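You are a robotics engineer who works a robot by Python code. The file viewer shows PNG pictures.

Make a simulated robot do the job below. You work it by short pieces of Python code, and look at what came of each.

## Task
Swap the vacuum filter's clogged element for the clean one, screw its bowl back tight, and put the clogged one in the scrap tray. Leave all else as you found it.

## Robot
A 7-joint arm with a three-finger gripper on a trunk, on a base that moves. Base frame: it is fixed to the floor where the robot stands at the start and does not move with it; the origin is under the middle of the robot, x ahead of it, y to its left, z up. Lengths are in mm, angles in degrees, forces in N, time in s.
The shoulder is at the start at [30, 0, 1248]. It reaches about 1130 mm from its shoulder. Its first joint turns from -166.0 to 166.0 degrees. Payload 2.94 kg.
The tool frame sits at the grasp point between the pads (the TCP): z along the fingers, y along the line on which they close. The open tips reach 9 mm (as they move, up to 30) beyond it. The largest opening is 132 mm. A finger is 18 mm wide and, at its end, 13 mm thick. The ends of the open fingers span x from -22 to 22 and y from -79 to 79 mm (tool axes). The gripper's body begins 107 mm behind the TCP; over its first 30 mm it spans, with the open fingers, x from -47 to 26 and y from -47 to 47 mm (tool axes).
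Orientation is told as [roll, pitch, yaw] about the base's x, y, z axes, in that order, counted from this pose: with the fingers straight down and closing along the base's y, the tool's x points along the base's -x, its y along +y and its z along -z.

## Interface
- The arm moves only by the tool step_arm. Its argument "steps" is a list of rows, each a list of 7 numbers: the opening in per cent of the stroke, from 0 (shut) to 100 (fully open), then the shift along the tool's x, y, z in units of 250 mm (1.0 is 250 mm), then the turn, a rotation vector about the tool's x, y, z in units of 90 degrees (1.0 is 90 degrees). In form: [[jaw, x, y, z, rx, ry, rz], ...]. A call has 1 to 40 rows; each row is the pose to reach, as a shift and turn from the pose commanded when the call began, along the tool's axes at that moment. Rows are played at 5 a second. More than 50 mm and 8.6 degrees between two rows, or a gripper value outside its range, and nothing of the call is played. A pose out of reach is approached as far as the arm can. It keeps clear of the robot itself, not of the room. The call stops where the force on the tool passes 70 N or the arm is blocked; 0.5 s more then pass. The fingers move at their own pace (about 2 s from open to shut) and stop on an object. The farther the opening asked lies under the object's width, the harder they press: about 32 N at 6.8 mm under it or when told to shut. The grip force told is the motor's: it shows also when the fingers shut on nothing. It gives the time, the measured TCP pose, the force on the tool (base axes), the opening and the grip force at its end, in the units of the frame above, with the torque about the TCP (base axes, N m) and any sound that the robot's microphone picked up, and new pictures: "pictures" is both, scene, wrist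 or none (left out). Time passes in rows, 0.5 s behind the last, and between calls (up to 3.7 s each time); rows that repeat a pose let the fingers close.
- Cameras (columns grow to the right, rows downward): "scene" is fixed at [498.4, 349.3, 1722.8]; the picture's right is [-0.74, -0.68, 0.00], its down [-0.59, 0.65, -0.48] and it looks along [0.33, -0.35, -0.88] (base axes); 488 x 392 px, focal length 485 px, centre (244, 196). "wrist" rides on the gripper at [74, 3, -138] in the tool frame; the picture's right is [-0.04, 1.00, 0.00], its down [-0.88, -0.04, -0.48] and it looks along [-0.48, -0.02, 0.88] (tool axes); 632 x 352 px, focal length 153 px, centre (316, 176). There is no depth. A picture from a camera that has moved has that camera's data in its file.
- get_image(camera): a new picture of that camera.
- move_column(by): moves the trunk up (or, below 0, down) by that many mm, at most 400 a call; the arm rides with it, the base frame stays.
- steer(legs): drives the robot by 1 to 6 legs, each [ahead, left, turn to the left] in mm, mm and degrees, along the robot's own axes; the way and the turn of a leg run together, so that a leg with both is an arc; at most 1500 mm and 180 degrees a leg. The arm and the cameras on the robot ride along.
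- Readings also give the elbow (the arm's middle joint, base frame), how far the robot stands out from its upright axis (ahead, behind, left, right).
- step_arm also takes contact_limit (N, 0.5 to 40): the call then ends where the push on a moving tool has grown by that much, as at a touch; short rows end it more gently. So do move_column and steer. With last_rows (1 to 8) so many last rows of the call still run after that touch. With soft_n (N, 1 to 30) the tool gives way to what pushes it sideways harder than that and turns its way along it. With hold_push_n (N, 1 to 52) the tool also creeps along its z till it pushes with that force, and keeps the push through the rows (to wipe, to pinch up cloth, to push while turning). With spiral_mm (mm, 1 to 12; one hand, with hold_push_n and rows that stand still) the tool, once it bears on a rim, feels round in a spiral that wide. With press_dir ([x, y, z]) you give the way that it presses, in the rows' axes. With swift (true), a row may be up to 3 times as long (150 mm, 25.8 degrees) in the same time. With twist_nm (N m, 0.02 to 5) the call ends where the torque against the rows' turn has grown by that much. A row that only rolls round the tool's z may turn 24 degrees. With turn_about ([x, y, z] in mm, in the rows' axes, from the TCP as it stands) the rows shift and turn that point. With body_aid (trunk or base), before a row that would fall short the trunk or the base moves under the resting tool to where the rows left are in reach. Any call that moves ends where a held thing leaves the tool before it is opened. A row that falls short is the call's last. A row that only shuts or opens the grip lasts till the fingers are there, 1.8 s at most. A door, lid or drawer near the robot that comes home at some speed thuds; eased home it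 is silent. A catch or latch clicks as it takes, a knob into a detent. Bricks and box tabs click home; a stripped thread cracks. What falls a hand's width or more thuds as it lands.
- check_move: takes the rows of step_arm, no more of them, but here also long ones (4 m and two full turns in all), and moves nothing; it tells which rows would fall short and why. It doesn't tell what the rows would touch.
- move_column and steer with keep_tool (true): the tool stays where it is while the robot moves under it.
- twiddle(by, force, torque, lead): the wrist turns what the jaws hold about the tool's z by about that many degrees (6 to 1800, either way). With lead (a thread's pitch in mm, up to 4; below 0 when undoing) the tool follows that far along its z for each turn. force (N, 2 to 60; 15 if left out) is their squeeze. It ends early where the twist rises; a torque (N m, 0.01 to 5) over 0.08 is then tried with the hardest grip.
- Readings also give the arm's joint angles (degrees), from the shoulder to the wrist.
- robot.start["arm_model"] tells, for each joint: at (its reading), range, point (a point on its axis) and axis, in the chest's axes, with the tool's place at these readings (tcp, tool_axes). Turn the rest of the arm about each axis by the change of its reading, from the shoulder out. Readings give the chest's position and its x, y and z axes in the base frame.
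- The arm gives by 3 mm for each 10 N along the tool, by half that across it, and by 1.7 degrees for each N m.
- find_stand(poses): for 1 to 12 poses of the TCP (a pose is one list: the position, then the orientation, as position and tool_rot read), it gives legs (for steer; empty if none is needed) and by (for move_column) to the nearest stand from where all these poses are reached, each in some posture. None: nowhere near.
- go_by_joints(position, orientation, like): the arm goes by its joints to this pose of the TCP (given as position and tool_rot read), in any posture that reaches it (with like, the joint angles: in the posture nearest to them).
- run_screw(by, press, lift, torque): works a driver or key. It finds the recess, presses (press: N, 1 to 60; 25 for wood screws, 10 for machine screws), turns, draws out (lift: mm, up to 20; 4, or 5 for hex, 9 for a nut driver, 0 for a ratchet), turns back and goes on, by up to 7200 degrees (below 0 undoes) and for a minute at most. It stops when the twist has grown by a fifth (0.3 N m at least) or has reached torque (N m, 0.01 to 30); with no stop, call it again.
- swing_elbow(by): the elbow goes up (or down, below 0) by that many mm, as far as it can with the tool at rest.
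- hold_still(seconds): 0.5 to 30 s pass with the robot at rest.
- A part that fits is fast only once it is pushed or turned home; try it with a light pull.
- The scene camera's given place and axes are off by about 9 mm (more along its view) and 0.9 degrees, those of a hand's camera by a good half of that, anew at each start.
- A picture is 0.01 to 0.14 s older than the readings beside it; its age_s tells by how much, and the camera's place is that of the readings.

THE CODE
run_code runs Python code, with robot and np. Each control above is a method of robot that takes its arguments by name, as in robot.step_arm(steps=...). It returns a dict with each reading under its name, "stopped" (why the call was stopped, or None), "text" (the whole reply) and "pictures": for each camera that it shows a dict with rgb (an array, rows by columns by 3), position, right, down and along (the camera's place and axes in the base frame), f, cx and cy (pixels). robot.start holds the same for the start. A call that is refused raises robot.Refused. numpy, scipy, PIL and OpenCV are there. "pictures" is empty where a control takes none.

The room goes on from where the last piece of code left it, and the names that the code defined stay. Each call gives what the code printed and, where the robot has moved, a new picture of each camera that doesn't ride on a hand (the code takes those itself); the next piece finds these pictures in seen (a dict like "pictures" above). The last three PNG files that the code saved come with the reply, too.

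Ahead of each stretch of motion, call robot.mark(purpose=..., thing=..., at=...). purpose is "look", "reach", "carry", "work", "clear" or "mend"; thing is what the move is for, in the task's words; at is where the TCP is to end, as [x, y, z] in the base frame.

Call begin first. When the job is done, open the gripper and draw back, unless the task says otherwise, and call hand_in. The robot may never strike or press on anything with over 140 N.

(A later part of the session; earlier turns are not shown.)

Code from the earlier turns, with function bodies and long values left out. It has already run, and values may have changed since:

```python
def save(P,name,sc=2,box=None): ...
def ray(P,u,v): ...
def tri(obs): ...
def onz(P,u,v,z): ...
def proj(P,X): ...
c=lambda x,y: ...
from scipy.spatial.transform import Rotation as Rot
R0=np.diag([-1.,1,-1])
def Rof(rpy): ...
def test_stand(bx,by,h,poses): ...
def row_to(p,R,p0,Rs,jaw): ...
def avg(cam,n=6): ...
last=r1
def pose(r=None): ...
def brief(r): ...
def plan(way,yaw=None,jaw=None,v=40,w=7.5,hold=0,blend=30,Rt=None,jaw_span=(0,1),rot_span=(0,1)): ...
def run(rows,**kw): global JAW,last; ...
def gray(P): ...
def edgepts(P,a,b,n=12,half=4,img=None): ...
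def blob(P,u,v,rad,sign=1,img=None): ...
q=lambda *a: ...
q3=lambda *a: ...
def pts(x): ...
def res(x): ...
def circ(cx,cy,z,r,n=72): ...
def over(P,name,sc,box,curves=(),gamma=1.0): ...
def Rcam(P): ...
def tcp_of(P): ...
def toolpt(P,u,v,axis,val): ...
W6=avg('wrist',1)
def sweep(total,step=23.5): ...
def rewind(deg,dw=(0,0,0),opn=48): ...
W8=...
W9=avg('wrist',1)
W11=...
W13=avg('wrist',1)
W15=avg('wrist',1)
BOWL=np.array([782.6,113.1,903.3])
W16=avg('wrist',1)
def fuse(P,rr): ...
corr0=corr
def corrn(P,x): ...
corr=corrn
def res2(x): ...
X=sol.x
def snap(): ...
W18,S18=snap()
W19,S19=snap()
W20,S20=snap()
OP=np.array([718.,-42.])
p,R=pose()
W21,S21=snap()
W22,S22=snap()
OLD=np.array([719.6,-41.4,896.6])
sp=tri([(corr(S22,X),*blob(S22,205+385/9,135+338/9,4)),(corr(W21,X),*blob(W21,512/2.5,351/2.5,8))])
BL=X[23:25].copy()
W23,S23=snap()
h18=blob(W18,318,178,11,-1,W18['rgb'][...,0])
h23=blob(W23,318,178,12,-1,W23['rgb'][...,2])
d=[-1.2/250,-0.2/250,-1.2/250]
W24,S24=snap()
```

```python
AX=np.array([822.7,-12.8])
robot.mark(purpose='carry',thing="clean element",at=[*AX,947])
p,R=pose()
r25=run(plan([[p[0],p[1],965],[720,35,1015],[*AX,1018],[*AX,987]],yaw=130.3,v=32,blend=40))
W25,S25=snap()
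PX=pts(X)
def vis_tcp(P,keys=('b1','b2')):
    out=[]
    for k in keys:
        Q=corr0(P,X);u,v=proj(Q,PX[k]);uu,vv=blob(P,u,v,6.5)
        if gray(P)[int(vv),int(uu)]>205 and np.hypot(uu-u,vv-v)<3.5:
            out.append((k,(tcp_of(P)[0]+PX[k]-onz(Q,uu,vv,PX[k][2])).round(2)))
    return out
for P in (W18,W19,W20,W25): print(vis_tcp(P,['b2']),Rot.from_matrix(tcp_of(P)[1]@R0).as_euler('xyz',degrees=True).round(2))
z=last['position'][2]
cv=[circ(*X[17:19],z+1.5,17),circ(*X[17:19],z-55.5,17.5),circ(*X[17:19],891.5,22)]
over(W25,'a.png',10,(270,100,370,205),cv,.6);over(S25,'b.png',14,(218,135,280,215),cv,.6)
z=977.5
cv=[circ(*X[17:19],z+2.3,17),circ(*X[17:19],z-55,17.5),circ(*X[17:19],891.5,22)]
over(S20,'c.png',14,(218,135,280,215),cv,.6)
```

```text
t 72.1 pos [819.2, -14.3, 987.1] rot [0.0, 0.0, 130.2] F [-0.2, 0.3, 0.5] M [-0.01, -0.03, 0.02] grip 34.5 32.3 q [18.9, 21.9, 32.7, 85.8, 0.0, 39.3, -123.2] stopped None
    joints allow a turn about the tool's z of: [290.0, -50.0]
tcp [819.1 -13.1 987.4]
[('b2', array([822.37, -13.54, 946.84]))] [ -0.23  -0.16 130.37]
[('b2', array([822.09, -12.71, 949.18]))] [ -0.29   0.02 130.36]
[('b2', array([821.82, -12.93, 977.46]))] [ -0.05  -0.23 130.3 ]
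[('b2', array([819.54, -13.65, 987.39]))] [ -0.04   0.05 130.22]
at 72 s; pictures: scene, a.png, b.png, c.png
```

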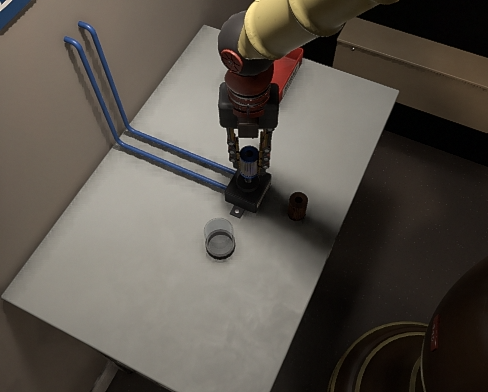

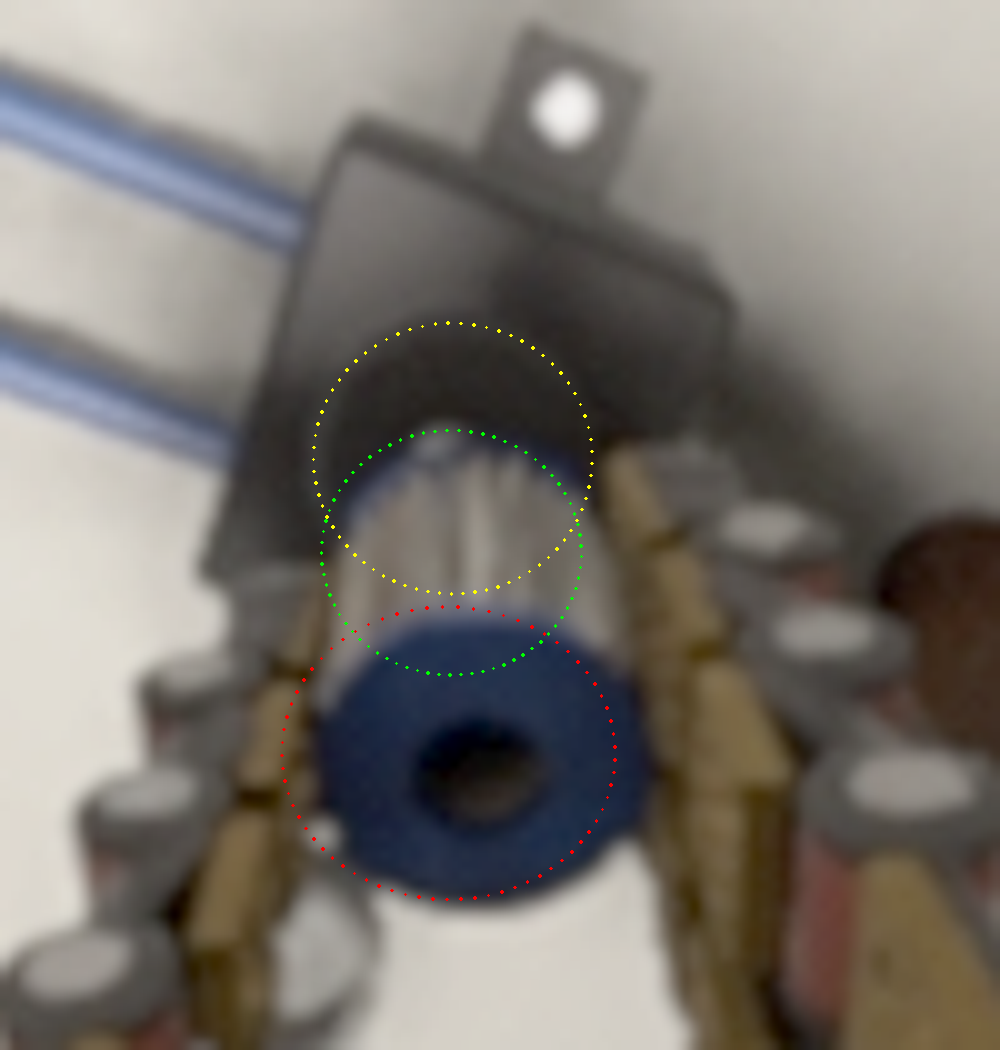

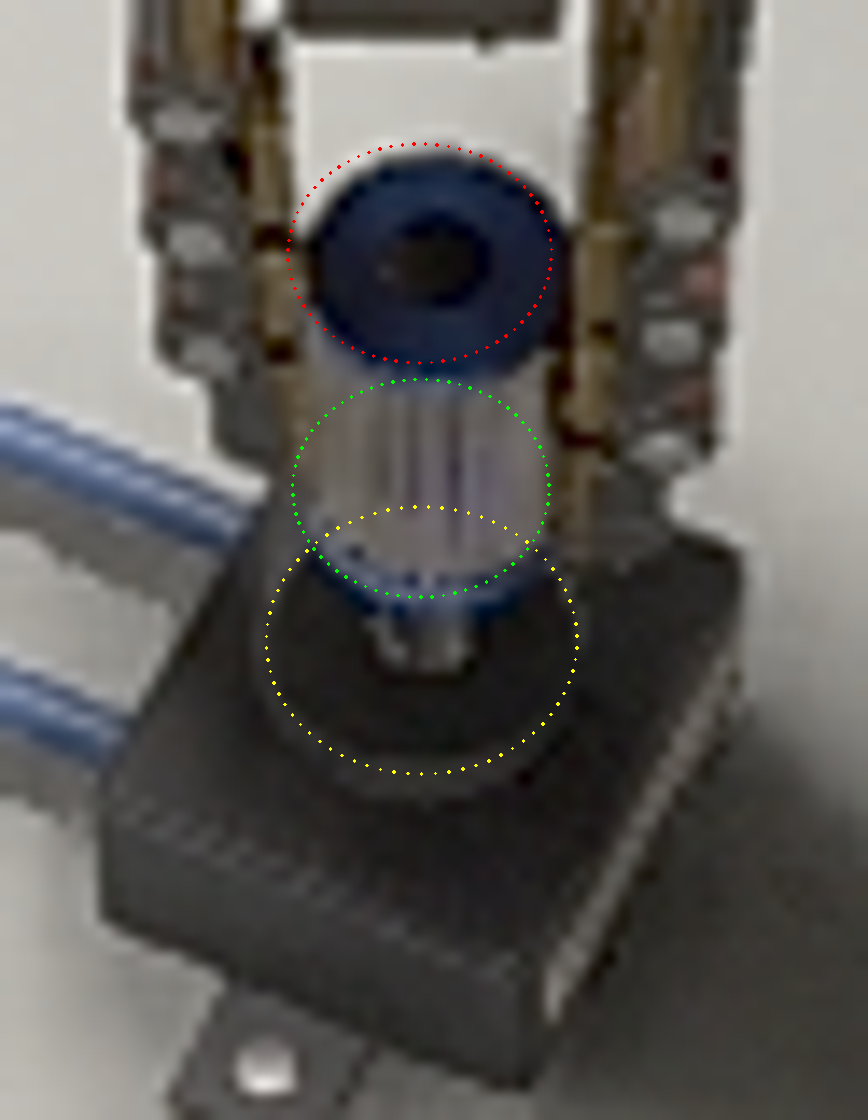

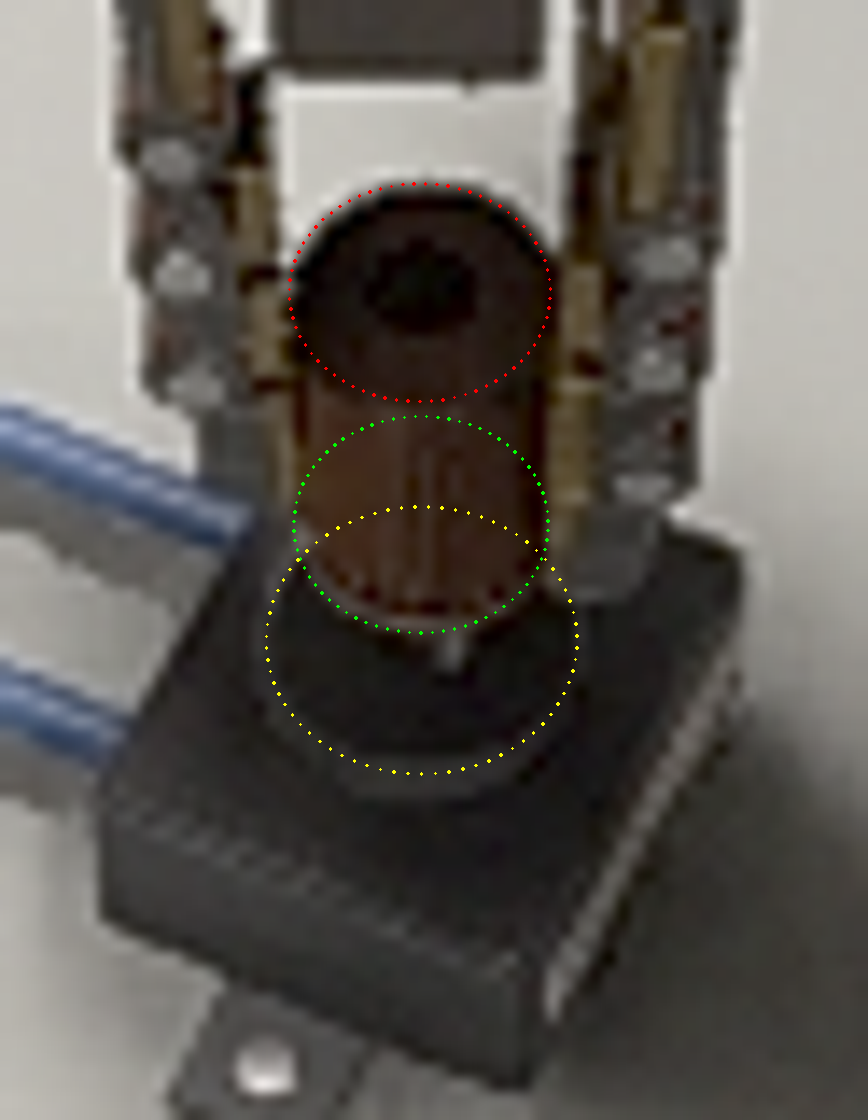

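```python
def wrows(ds,jaw=0):
    p,R=pose();return [[jaw]+[float(x) for x in R.T@np.array(d,float)/250]+[0,0,0] for d in ds]
r26=run(wrows([(2,0.3,-3),(3.0,0.4,-6.5)]))
W26,S26=snap();print(vis_tcp(W26,['b2']))
z=last['position'][2]
cv=[circ(*X[17:19],z+1.5,17),circ(*X[17:19],z-55.5,17.5)]
over(W26,'a.png',10,(270,100,370,205),cv,.6);over(S26,'b.png',14,(218,135,280,215),cv,.6)
```

```text
t 72.9 pos [822.8, -12.0, 979.9] rot [0.0, 0.0, 130.2] F [1.2, 0.0, -0.7] M [0.0, 0.01, -0.02] grip 34.5 31.7 q [18.8, 22.9, 32.8, 85.0, 0.1, 39.0, -123.1] stopped None
    joints allow a turn about the tool's z of: [290.0, -50.0]
tcp [823.6 -12.2 979.8]
[('b2', array([823.35, -12.17, 979.84]))]
at 73 s; pictures: scene, a.png, b.png
```

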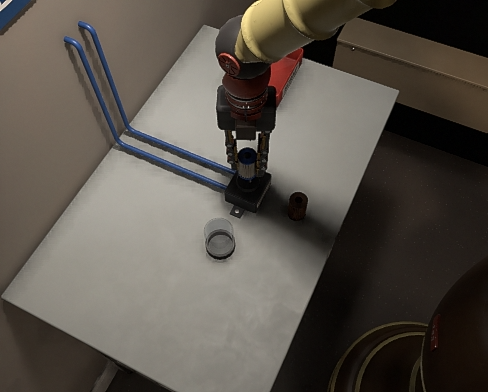

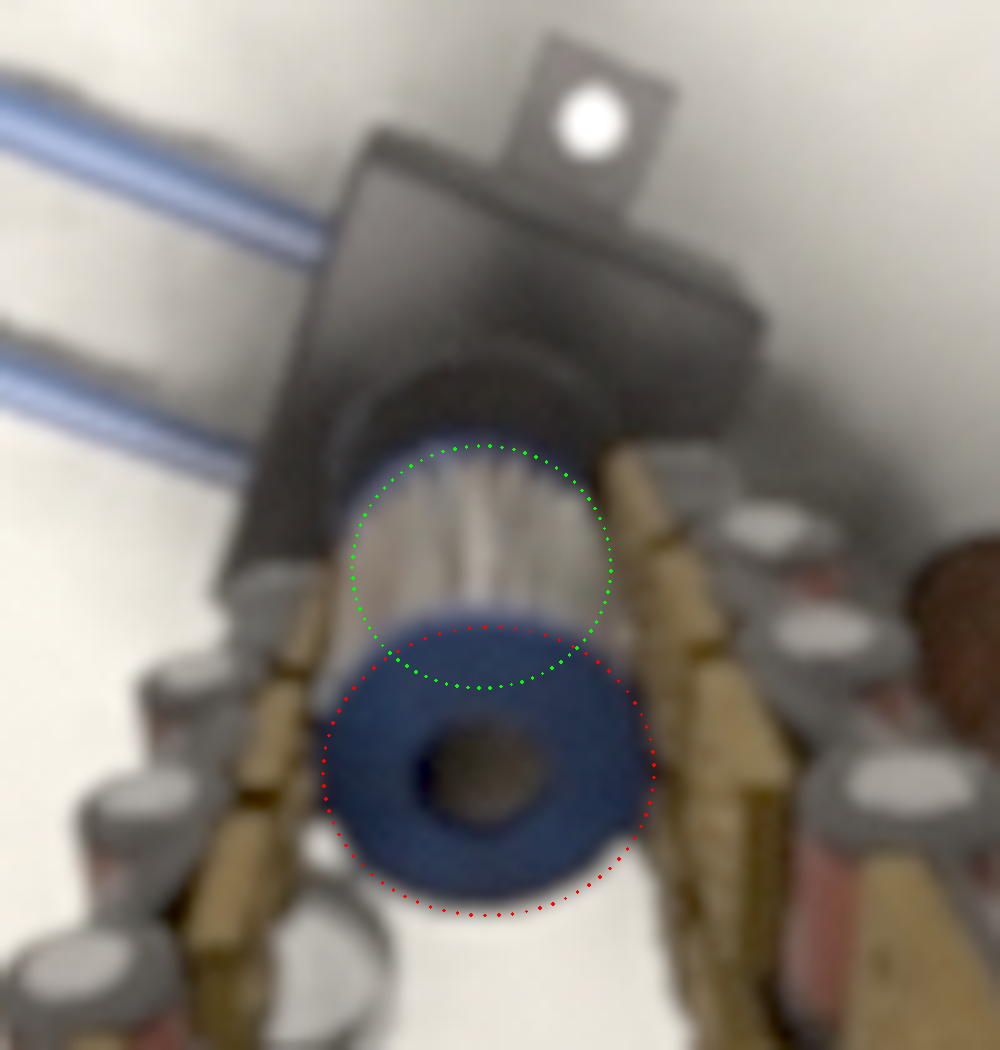

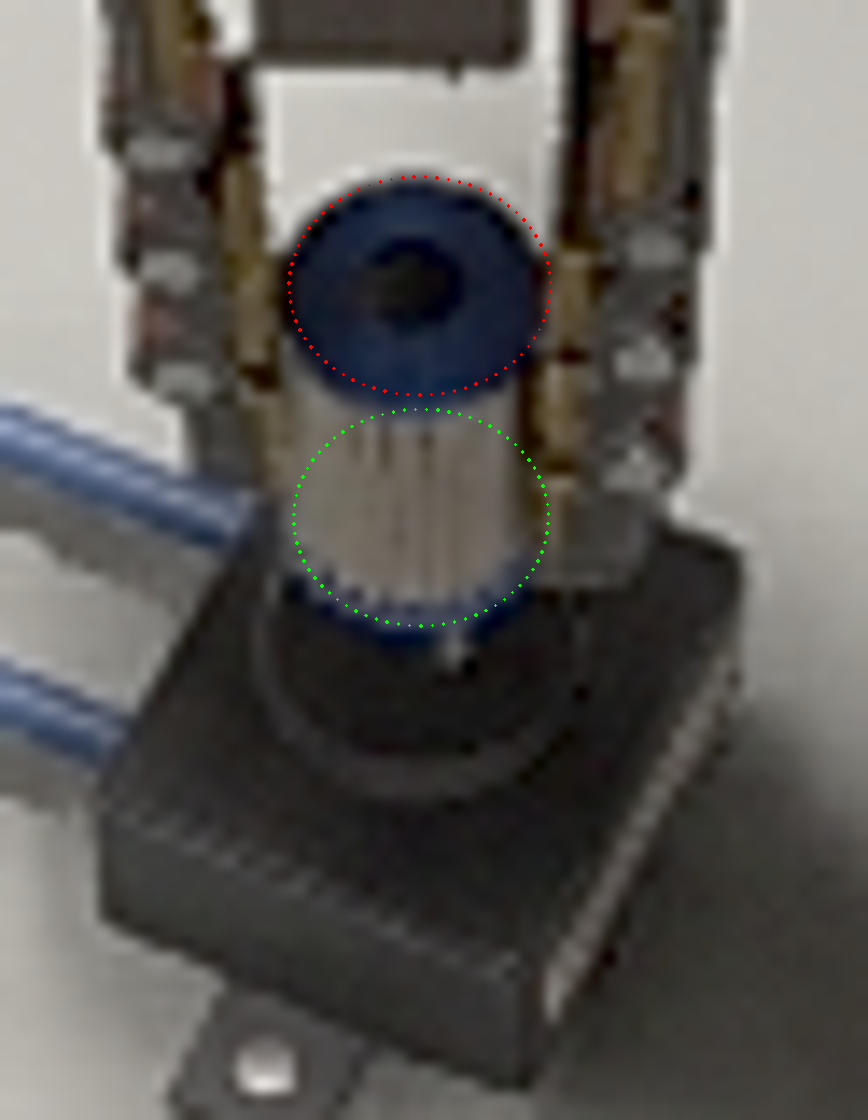

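```python
r27=run(wrows([(-0.7,-0.4,-d) for d in (1.5,3.5,6,9,13,18,23,27,30,32,34,36,38)]),contact_limit=8)
W27,S27=snap();print(vis_tcp(W27,['b2']))
cv=[circ(*X[17:20],17),circ(*X[17:19],891.5,17.5)]
over(W27,'a.png',10,(270,100,370,205),cv,.6);over(S27,'b.png',14,(218,145,280,220),cv,.6)
```

```text
t 76.0 pos [823.3, -13.0, 947.5] rot [-0.1, 0.1, 130.2] F [-0.6, 0.3, 4.1] M [0.05, -0.08, -0.01] grip 34.5 31.5 q [18.9, 25.6, 34.0, 83.9, 0.1, 36.2, -123.2] stopped stopped in row 13: the force on the tool changed by as much as was asked; the commanded pose now lies on the row's line, as far along as the tool got
    joints allow a turn about the tool's z of: [290.0, -50.0]
    stopped in row 13: the force on the tool changed by as much as was asked; the commanded pose now lies on the row's line, as far along as the tool got
tcp [823.4 -12.4 947.9]
[('b2', array([823.59, -12.78, 947.93]))]
at 76 s; pictures: scene, a.png, b.png
```

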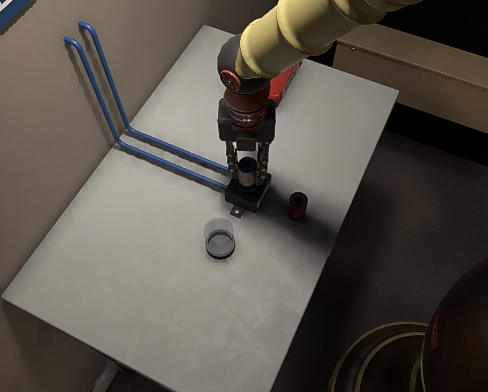

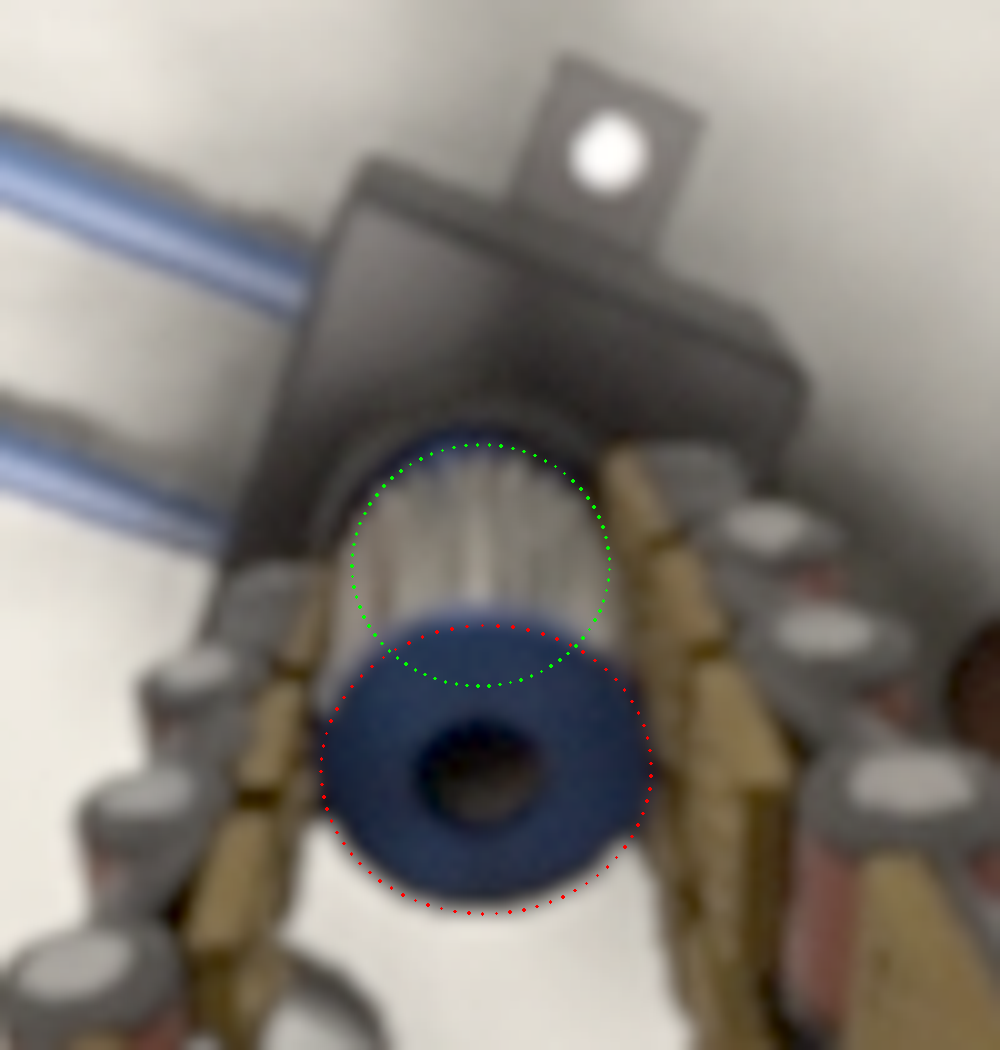

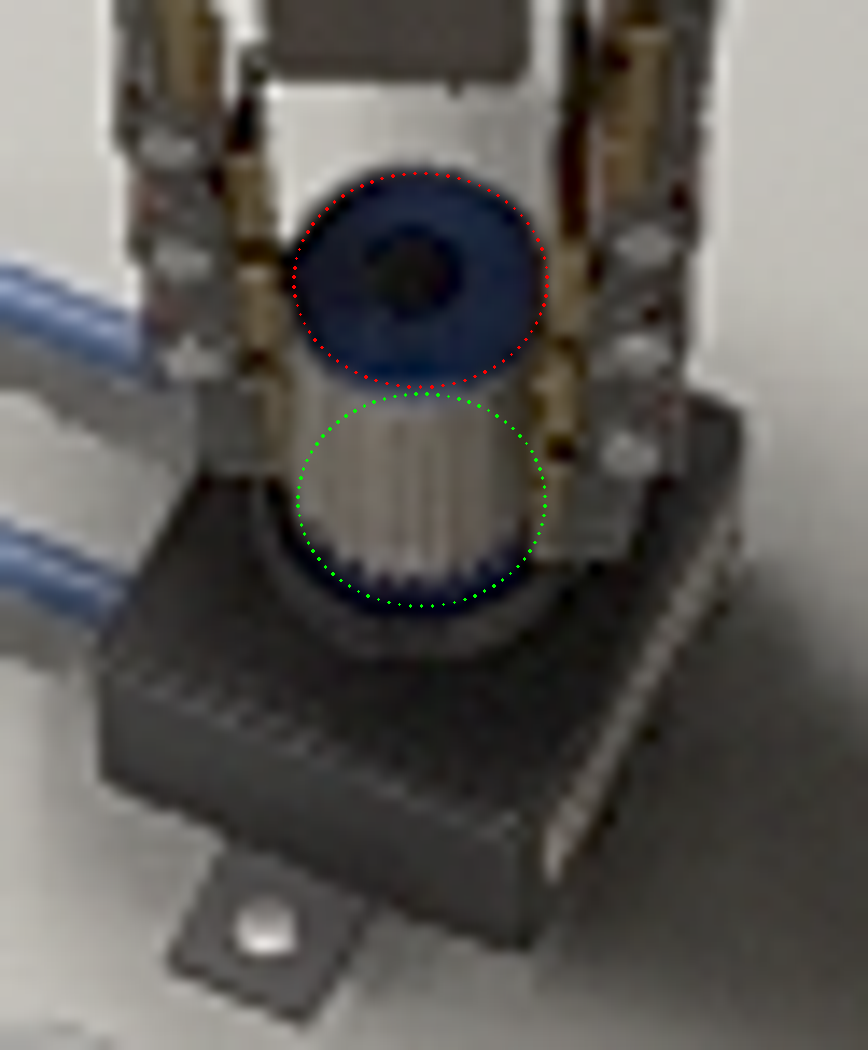

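```python
p,R=pose()
robot.mark(purpose='clear',thing="clean element",at=[*p])
run([[44,0,0,0,0,0,0]])
W28,S28=snap()
robot.mark(purpose='reach',thing="vacuum filter's bowl",at=[*BOWL])
p,R=pose()
r29=run(plan([[p[0],p[1],1012],[*BOWL[:2],1005],[*BOWL]],yaw=165,jaw=56,v=32,blend=28,rot_span=(.15,.7),jaw_span=(0,.4)))
W29,S29=snap()
cv=[circ(*BOWL[:2],X[12],27),circ(*BOWL[:2],915,26.5)]
over(W29,'a.png',9,(265,115,375,220),cv,.8);over(W16,'b.png',9,(265,115,375,220),cv,.8)
```

```text
t 77.0 pos [824.8, -12.5, 947.8] rot [0.0, 0.0, 130.2] F [0.0, 0.2, 1.1] M [0.0, 0.03, -0.02] grip 57.5 0.1 q [18.9, 25.6, 34.0, 84.0, 0.1, 36.1, -123.2] stopped None
    mean force: [-0.54, -0.2, 0.81]
    joints allow a turn about the tool's z of: [290.0, -50.0]
tcp [823.6 -12.3 947.8]
t 80.5 pos [786.3, 113.7, 904.5] rot [-0.2, -0.1, 165.1] F [-0.2, -0.8, -0.4] M [0.0, -0.01, 0.02] grip 73.6 0.1 q [6.2, 28.4, 36.0, 83.3, 0.5, 31.9, -145.8] stopped None
    joints allow a turn about the tool's z of: [310.0, -20.0]
tcp [786.  113.8 904.5]
at 81 s; pictures: scene, a.png, b.png
```

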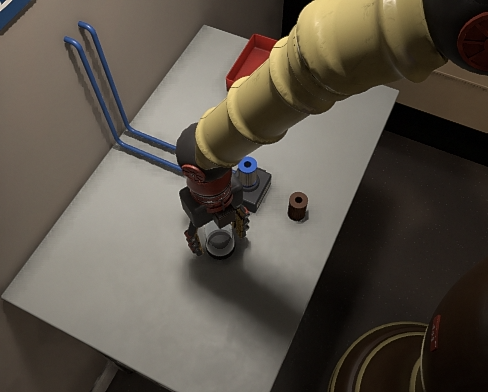

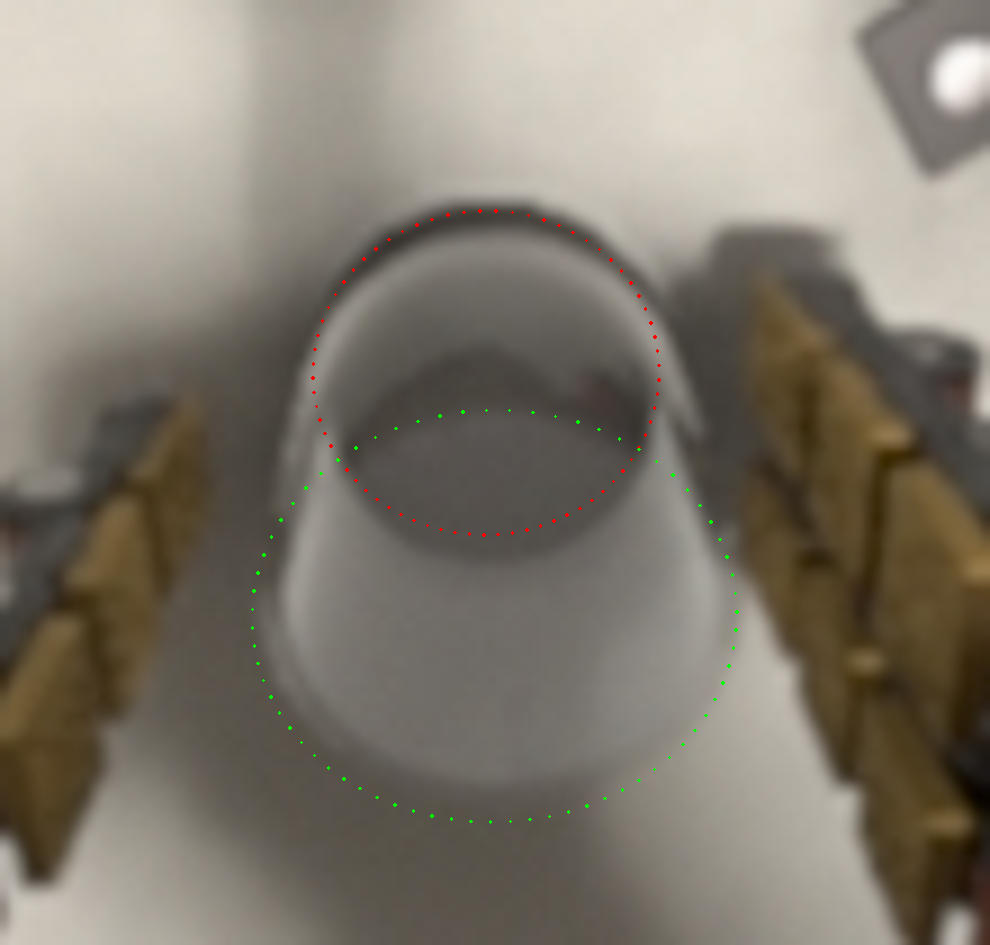

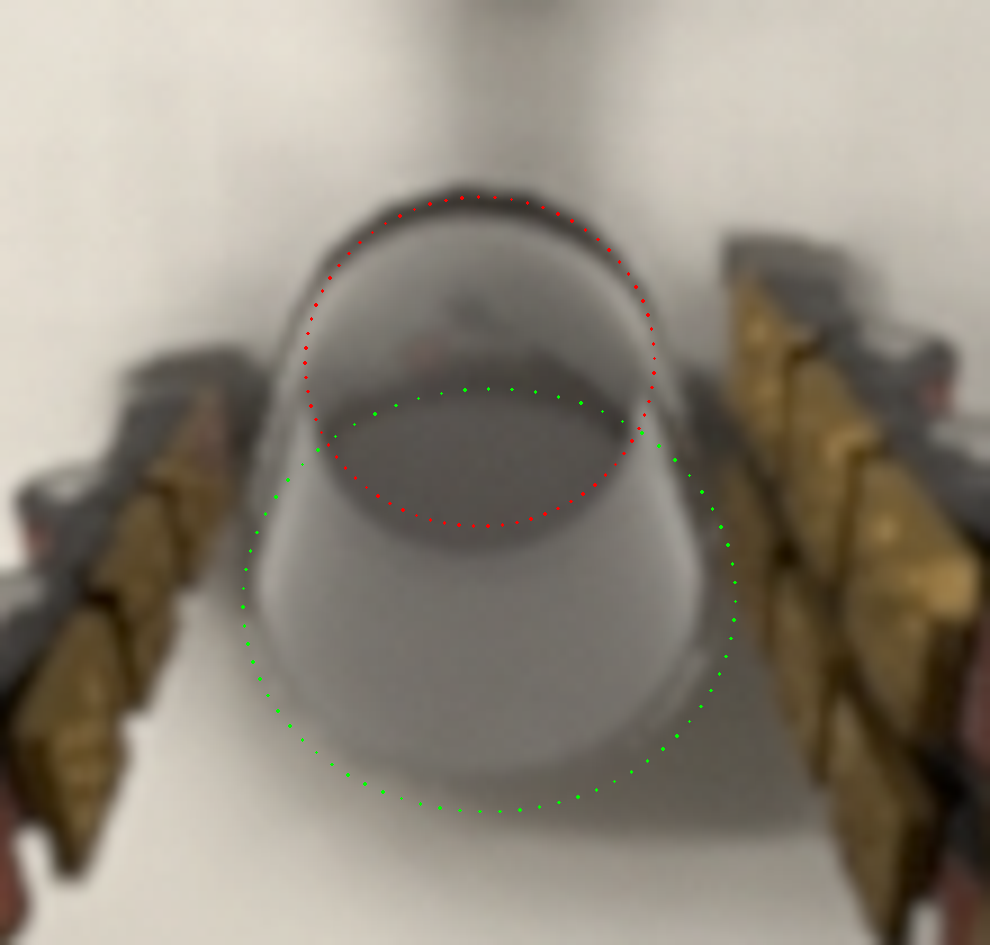

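```python
d=[-2.5/250,1.7/250,1.0/250]
r30=run([[50,*d,0,0,0],[0,*d,0,0,0]])
W30,S30=snap()
over(W30,'a.png',9,(265,115,375,220),cv,.8);over(W15,'b.png',9,(265,115,375,220),cv,.8)
```

```text
t 82.0 pos [782.5, 111.2, 903.8] rot [0.0, -0.3, 165.1] F [-0.5, -1.1, 0.6] M [0.01, 0.01, 0.01] grip 53.6 31.0 q [6.2, 28.2, 36.2, 83.6, 0.3, 31.9, -145.6] stopped None
    joints allow a turn about the tool's z of: [310.0, -20.0]
tcp [782.8 111.2 904. ]
at 82 s; pictures: scene, a.png, b.png
```

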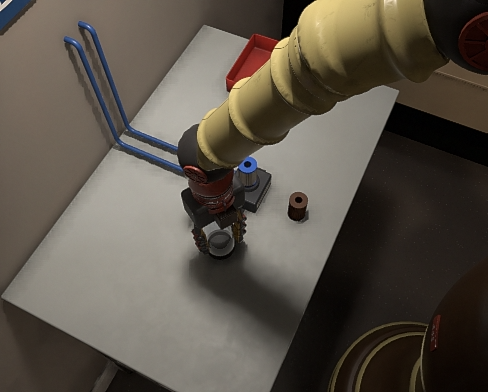

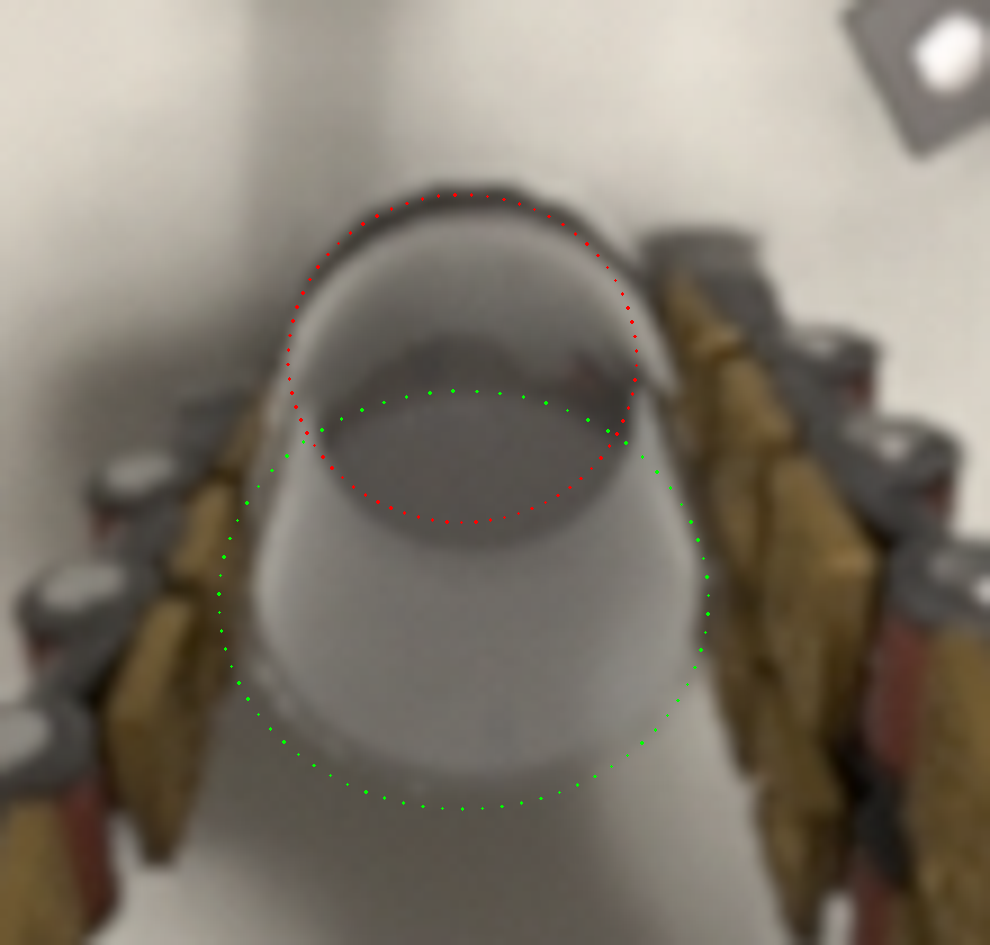

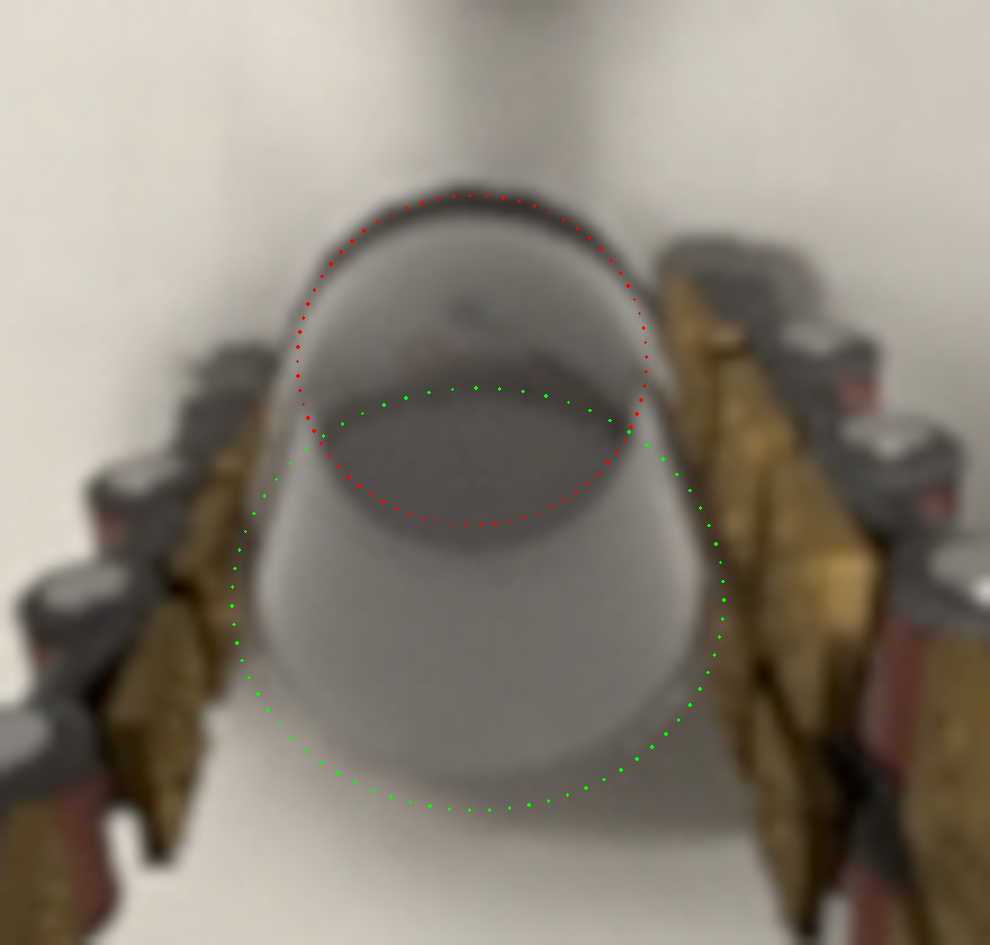

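```python
robot.mark(purpose='carry',thing="vacuum filter's bowl",at=[*AX,952])
p,R=pose()
r31=run(plan([[p[0],p[1],1045],[*AX,1048],[*AX,1022]],yaw=168,v=32,blend=45))
W31,S31=snap();print(vis_tcp(W31))
z=last['position'][2]
cv=[circ(*X[17:19],z-62,27.5),circ(*X[17:19],z+12,26.5)]
over(W31,'a.png',9,(265,100,375,220),cv,.7);over(S31,'b.png',12,(210,120,290,215),cv,.6)
```

```text
t 85.5 pos [819.9, -11.8, 1020.4] rot [0.1, 0.3, 167.9] F [0.4, 0.7, 0.2] M [0.01, 0.02, 0.0] grip 53.6 30.5 q [18.6, 19.2, 31.6, 86.5, -0.4, 42.2, -160.2] stopped None
    joints allow a turn about the tool's z of: [330.0, -10.0]
tcp [ 819.9  -11.5 1020.1]
[('b2', array([ 818.87,  -11.68, 1020.15]))]
at 86 s; pictures: scene, a.png, b.png
```

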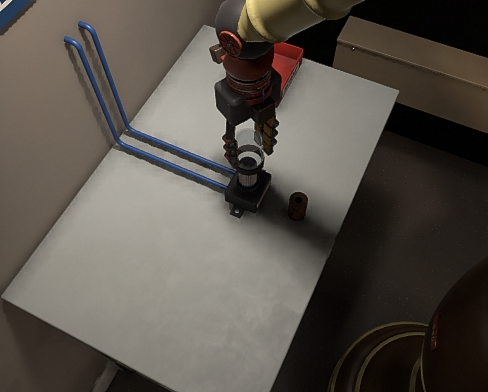

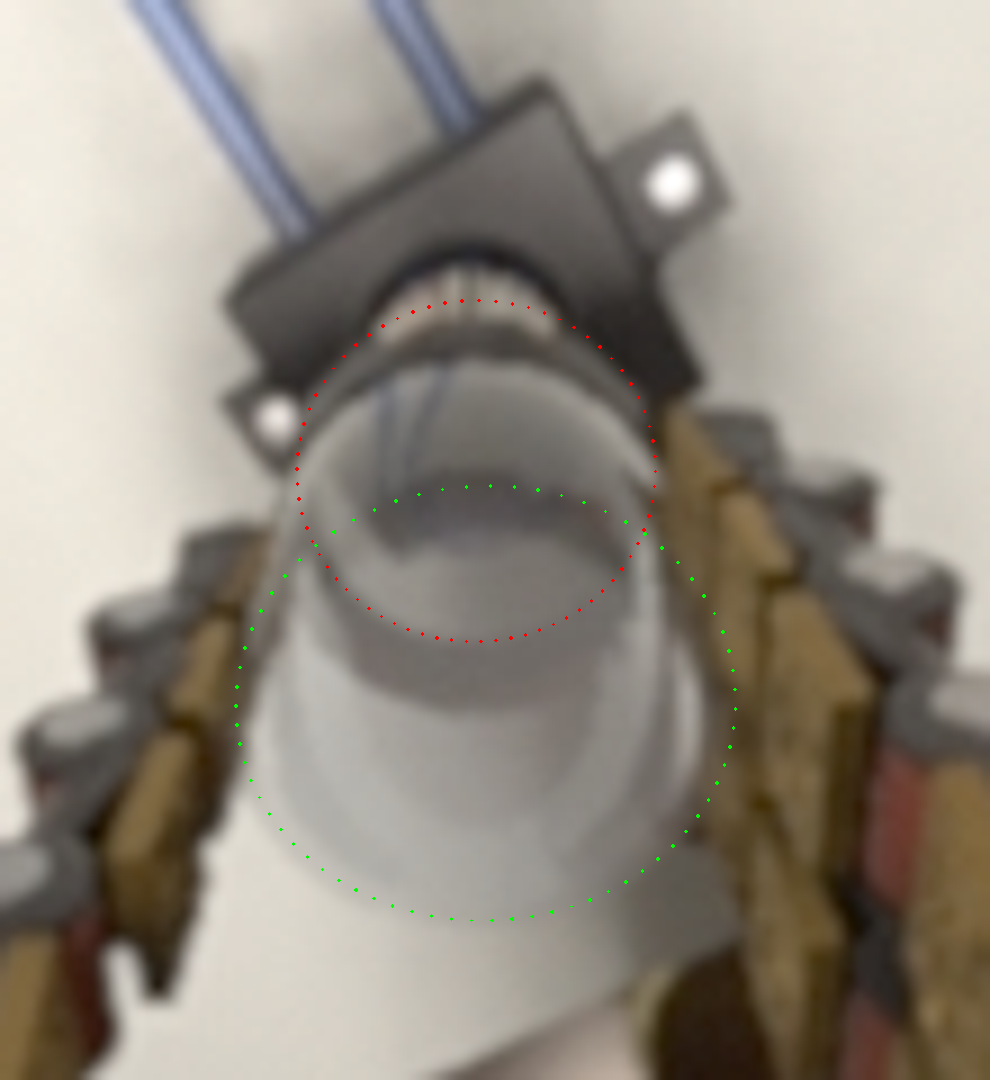

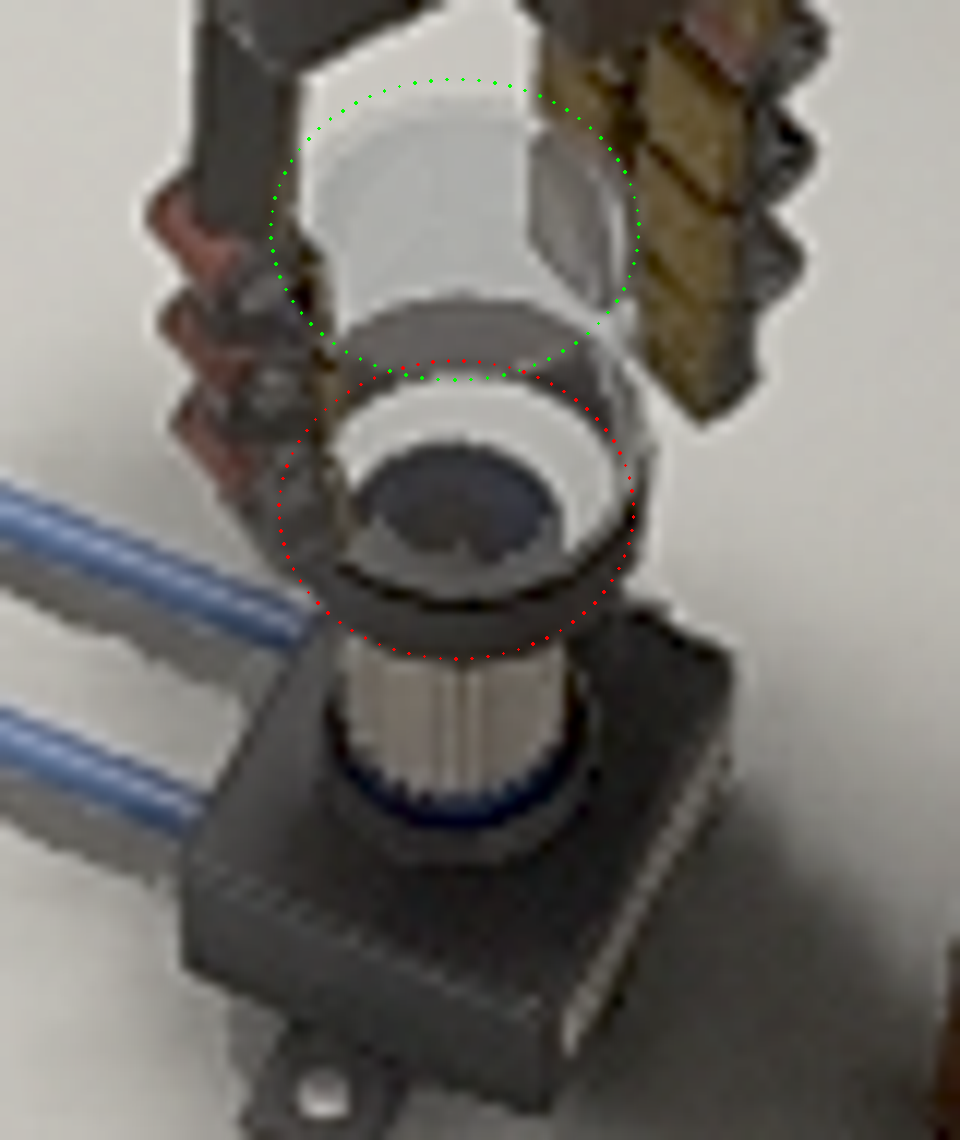

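```python
r32=run(wrows([(1.8,-0.7,-2),(2.5,-1.0,-6),(2.5,-1.0,-13),(2.5,-1.0,-23),(2.5,-1.0,-35),(2.5,-1.0,-46),(2.5,-1.0,-54),(2.5,-1.0,-58)]))
W32,S32=snap()
for P in (W6,W8,W9,W11,W13,W32): print(vis_tcp(P,['b2']),Rot.from_matrix(tcp_of(P)[1]@R0).as_euler('xyz',degrees=True).round(2))
z=last['position'][2]
cv=[circ(*X[17:19],z-62,27.5),circ(*X[17:19],z+12,26.5)]
over(W32,'a.png',9,(265,100,375,220),cv,.7);over(S32,'b.png',12,(210,130,290,215),cv,.6)
```

```text
t 87.4 pos [821.7, -12.8, 962.5] rot [-0.1, 0.4, 168.0] F [0.4, -0.1, -0.8] M [-0.02, -0.03, 0.0] grip 53.6 30.7 q [18.9, 23.8, 33.9, 84.8, 0.1, 36.8, -160.9] stopped None
    joints allow a turn about the tool's z of: [330.0, -10.0]
tcp [821.5 -13.1 962.2]
[('b2', array([823.4 , -12.91, 944.41]))] [  0.2    0.29 168.63]
[('b2', array([821.81, -12.41, 946.32]))] [ -0.01   0.15 169.27]
[('b2', array([821.98, -12.57, 946.89]))] [ -0.07   0.17 169.62]
[('b2', array([822.45, -12.72, 951.23]))] [  0.02  -0.11 168.99]
[('b2', array([822.55, -13.21, 957.24]))] [-0.31  0.15 93.93]
[('b2', array([821.89, -12.85, 962.17]))] [ -0.14   0.47 167.98]
at 87 s; pictures: scene, a.png, b.png
```

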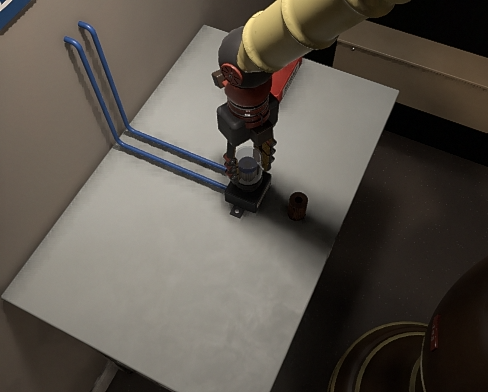

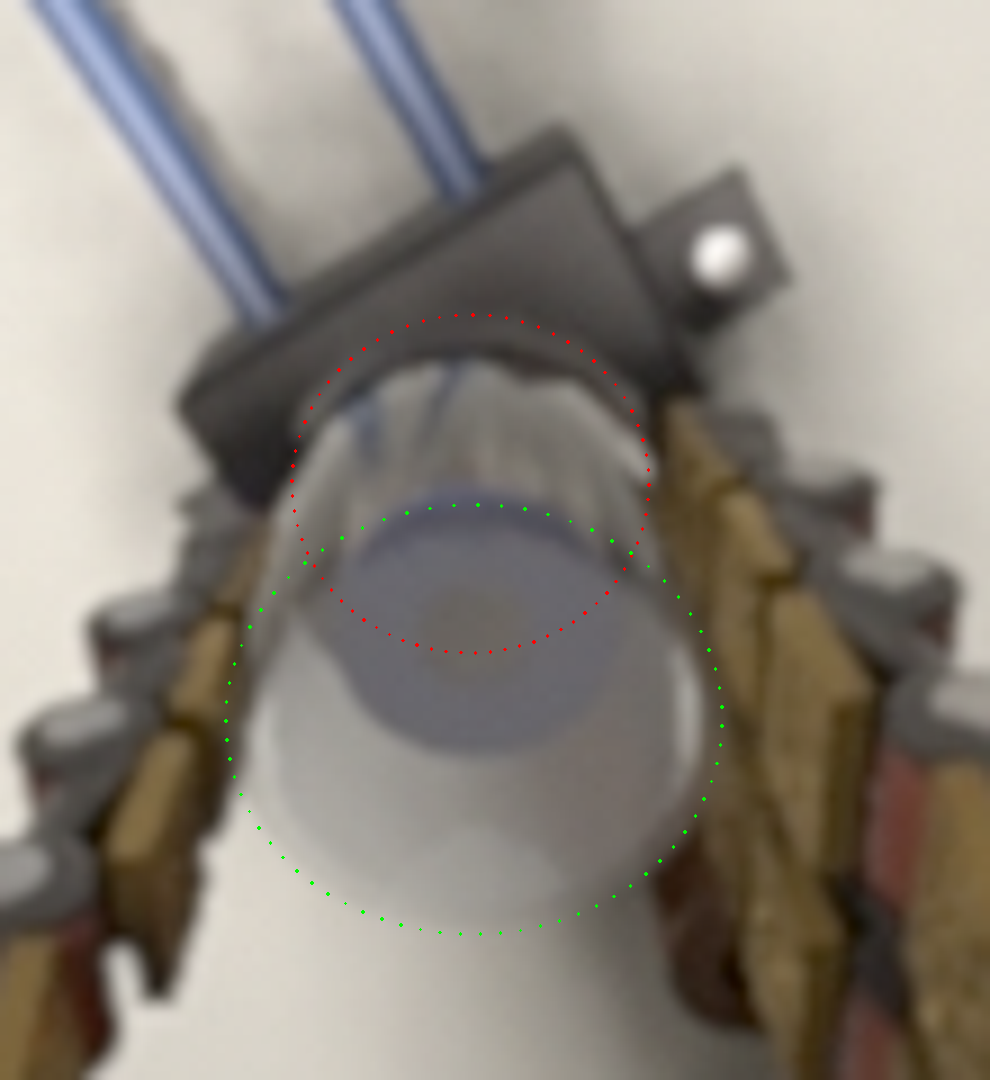

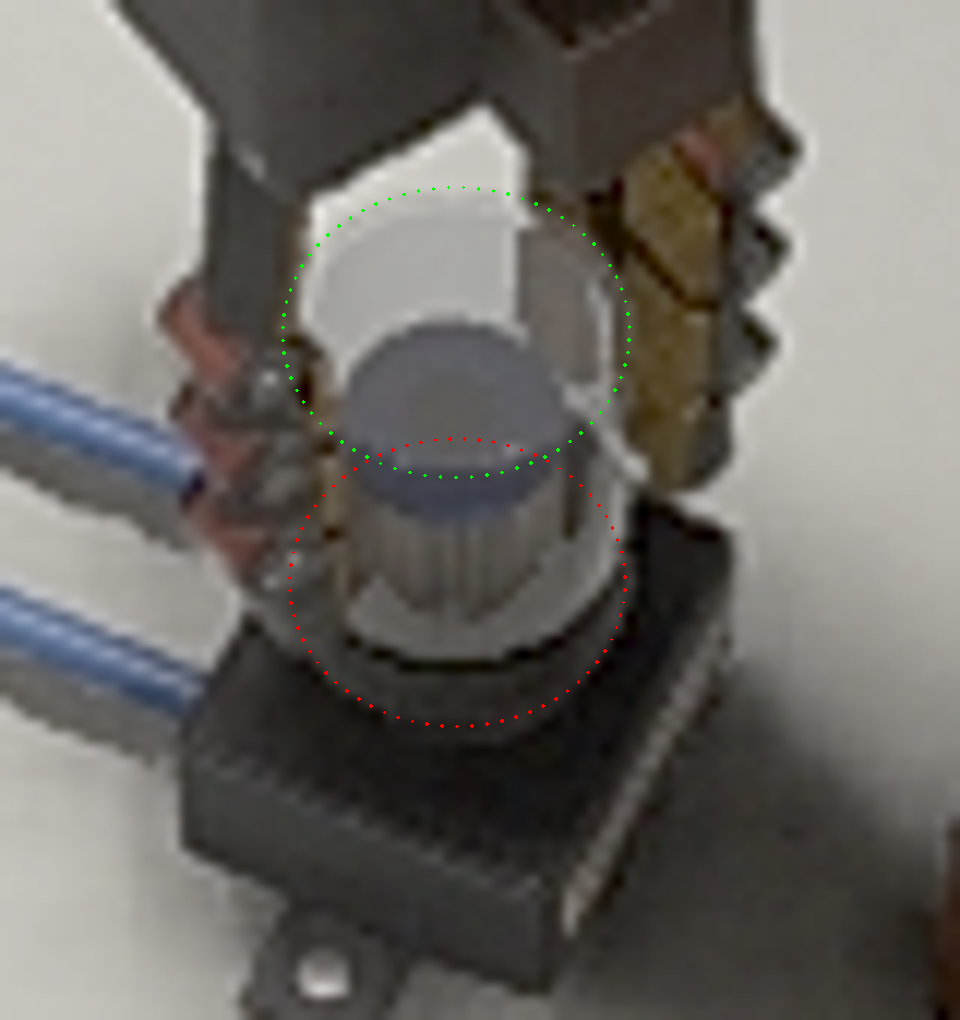

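```python
p,R=pose();rv=R.T@np.array([0.05,-0.3,0])/90
rows=wrows([(0.7,0.1,-d) for d in (2.5,5,7,9,10.5,12,13.5,15,16.5,18)])
for r_ in rows: r_[4:]=[float(x) for x in rv]
r33=run(rows,contact_limit=6)
W33,S33=snap();print(vis_tcp(W33,['b2']))
z=last['position'][2]
cv=[circ(*X[17:19],z-62,27.5),circ(*X[17:19],z+12,26.5)]
over(W33,'a.png',9,(265,100,375,220),cv,.7);over(S33,'b.png',12,(210,130,290,215),cv,.6)
```

```text
t 89.2 pos [822.8, -12.0, 952.9] rot [0.0, 0.3, 167.9] F [0.5, -0.2, 0.0] M [-0.08, 0.13, 0.01] grip 53.1 30.3 q [18.8, 24.8, 34.2, 84.3, -0.1, 36.2, -160.7] stopped stopped in row 6: the force on the tool changed by as much as was asked; the commanded pose now lies on the row's line, as far along as the tool got
    joints allow a turn about the tool's z of: [330.0, -10.0]
    stopped in row 6: the force on the tool changed by as much as was asked; the commanded pose now lies on the row's line, as far along as the tool got
tcp [822.7 -12.1 952.7]
[('b2', array([821.99, -13.02, 952.65]))]
at 89 s; pictures: scene, a.png, b.png
```

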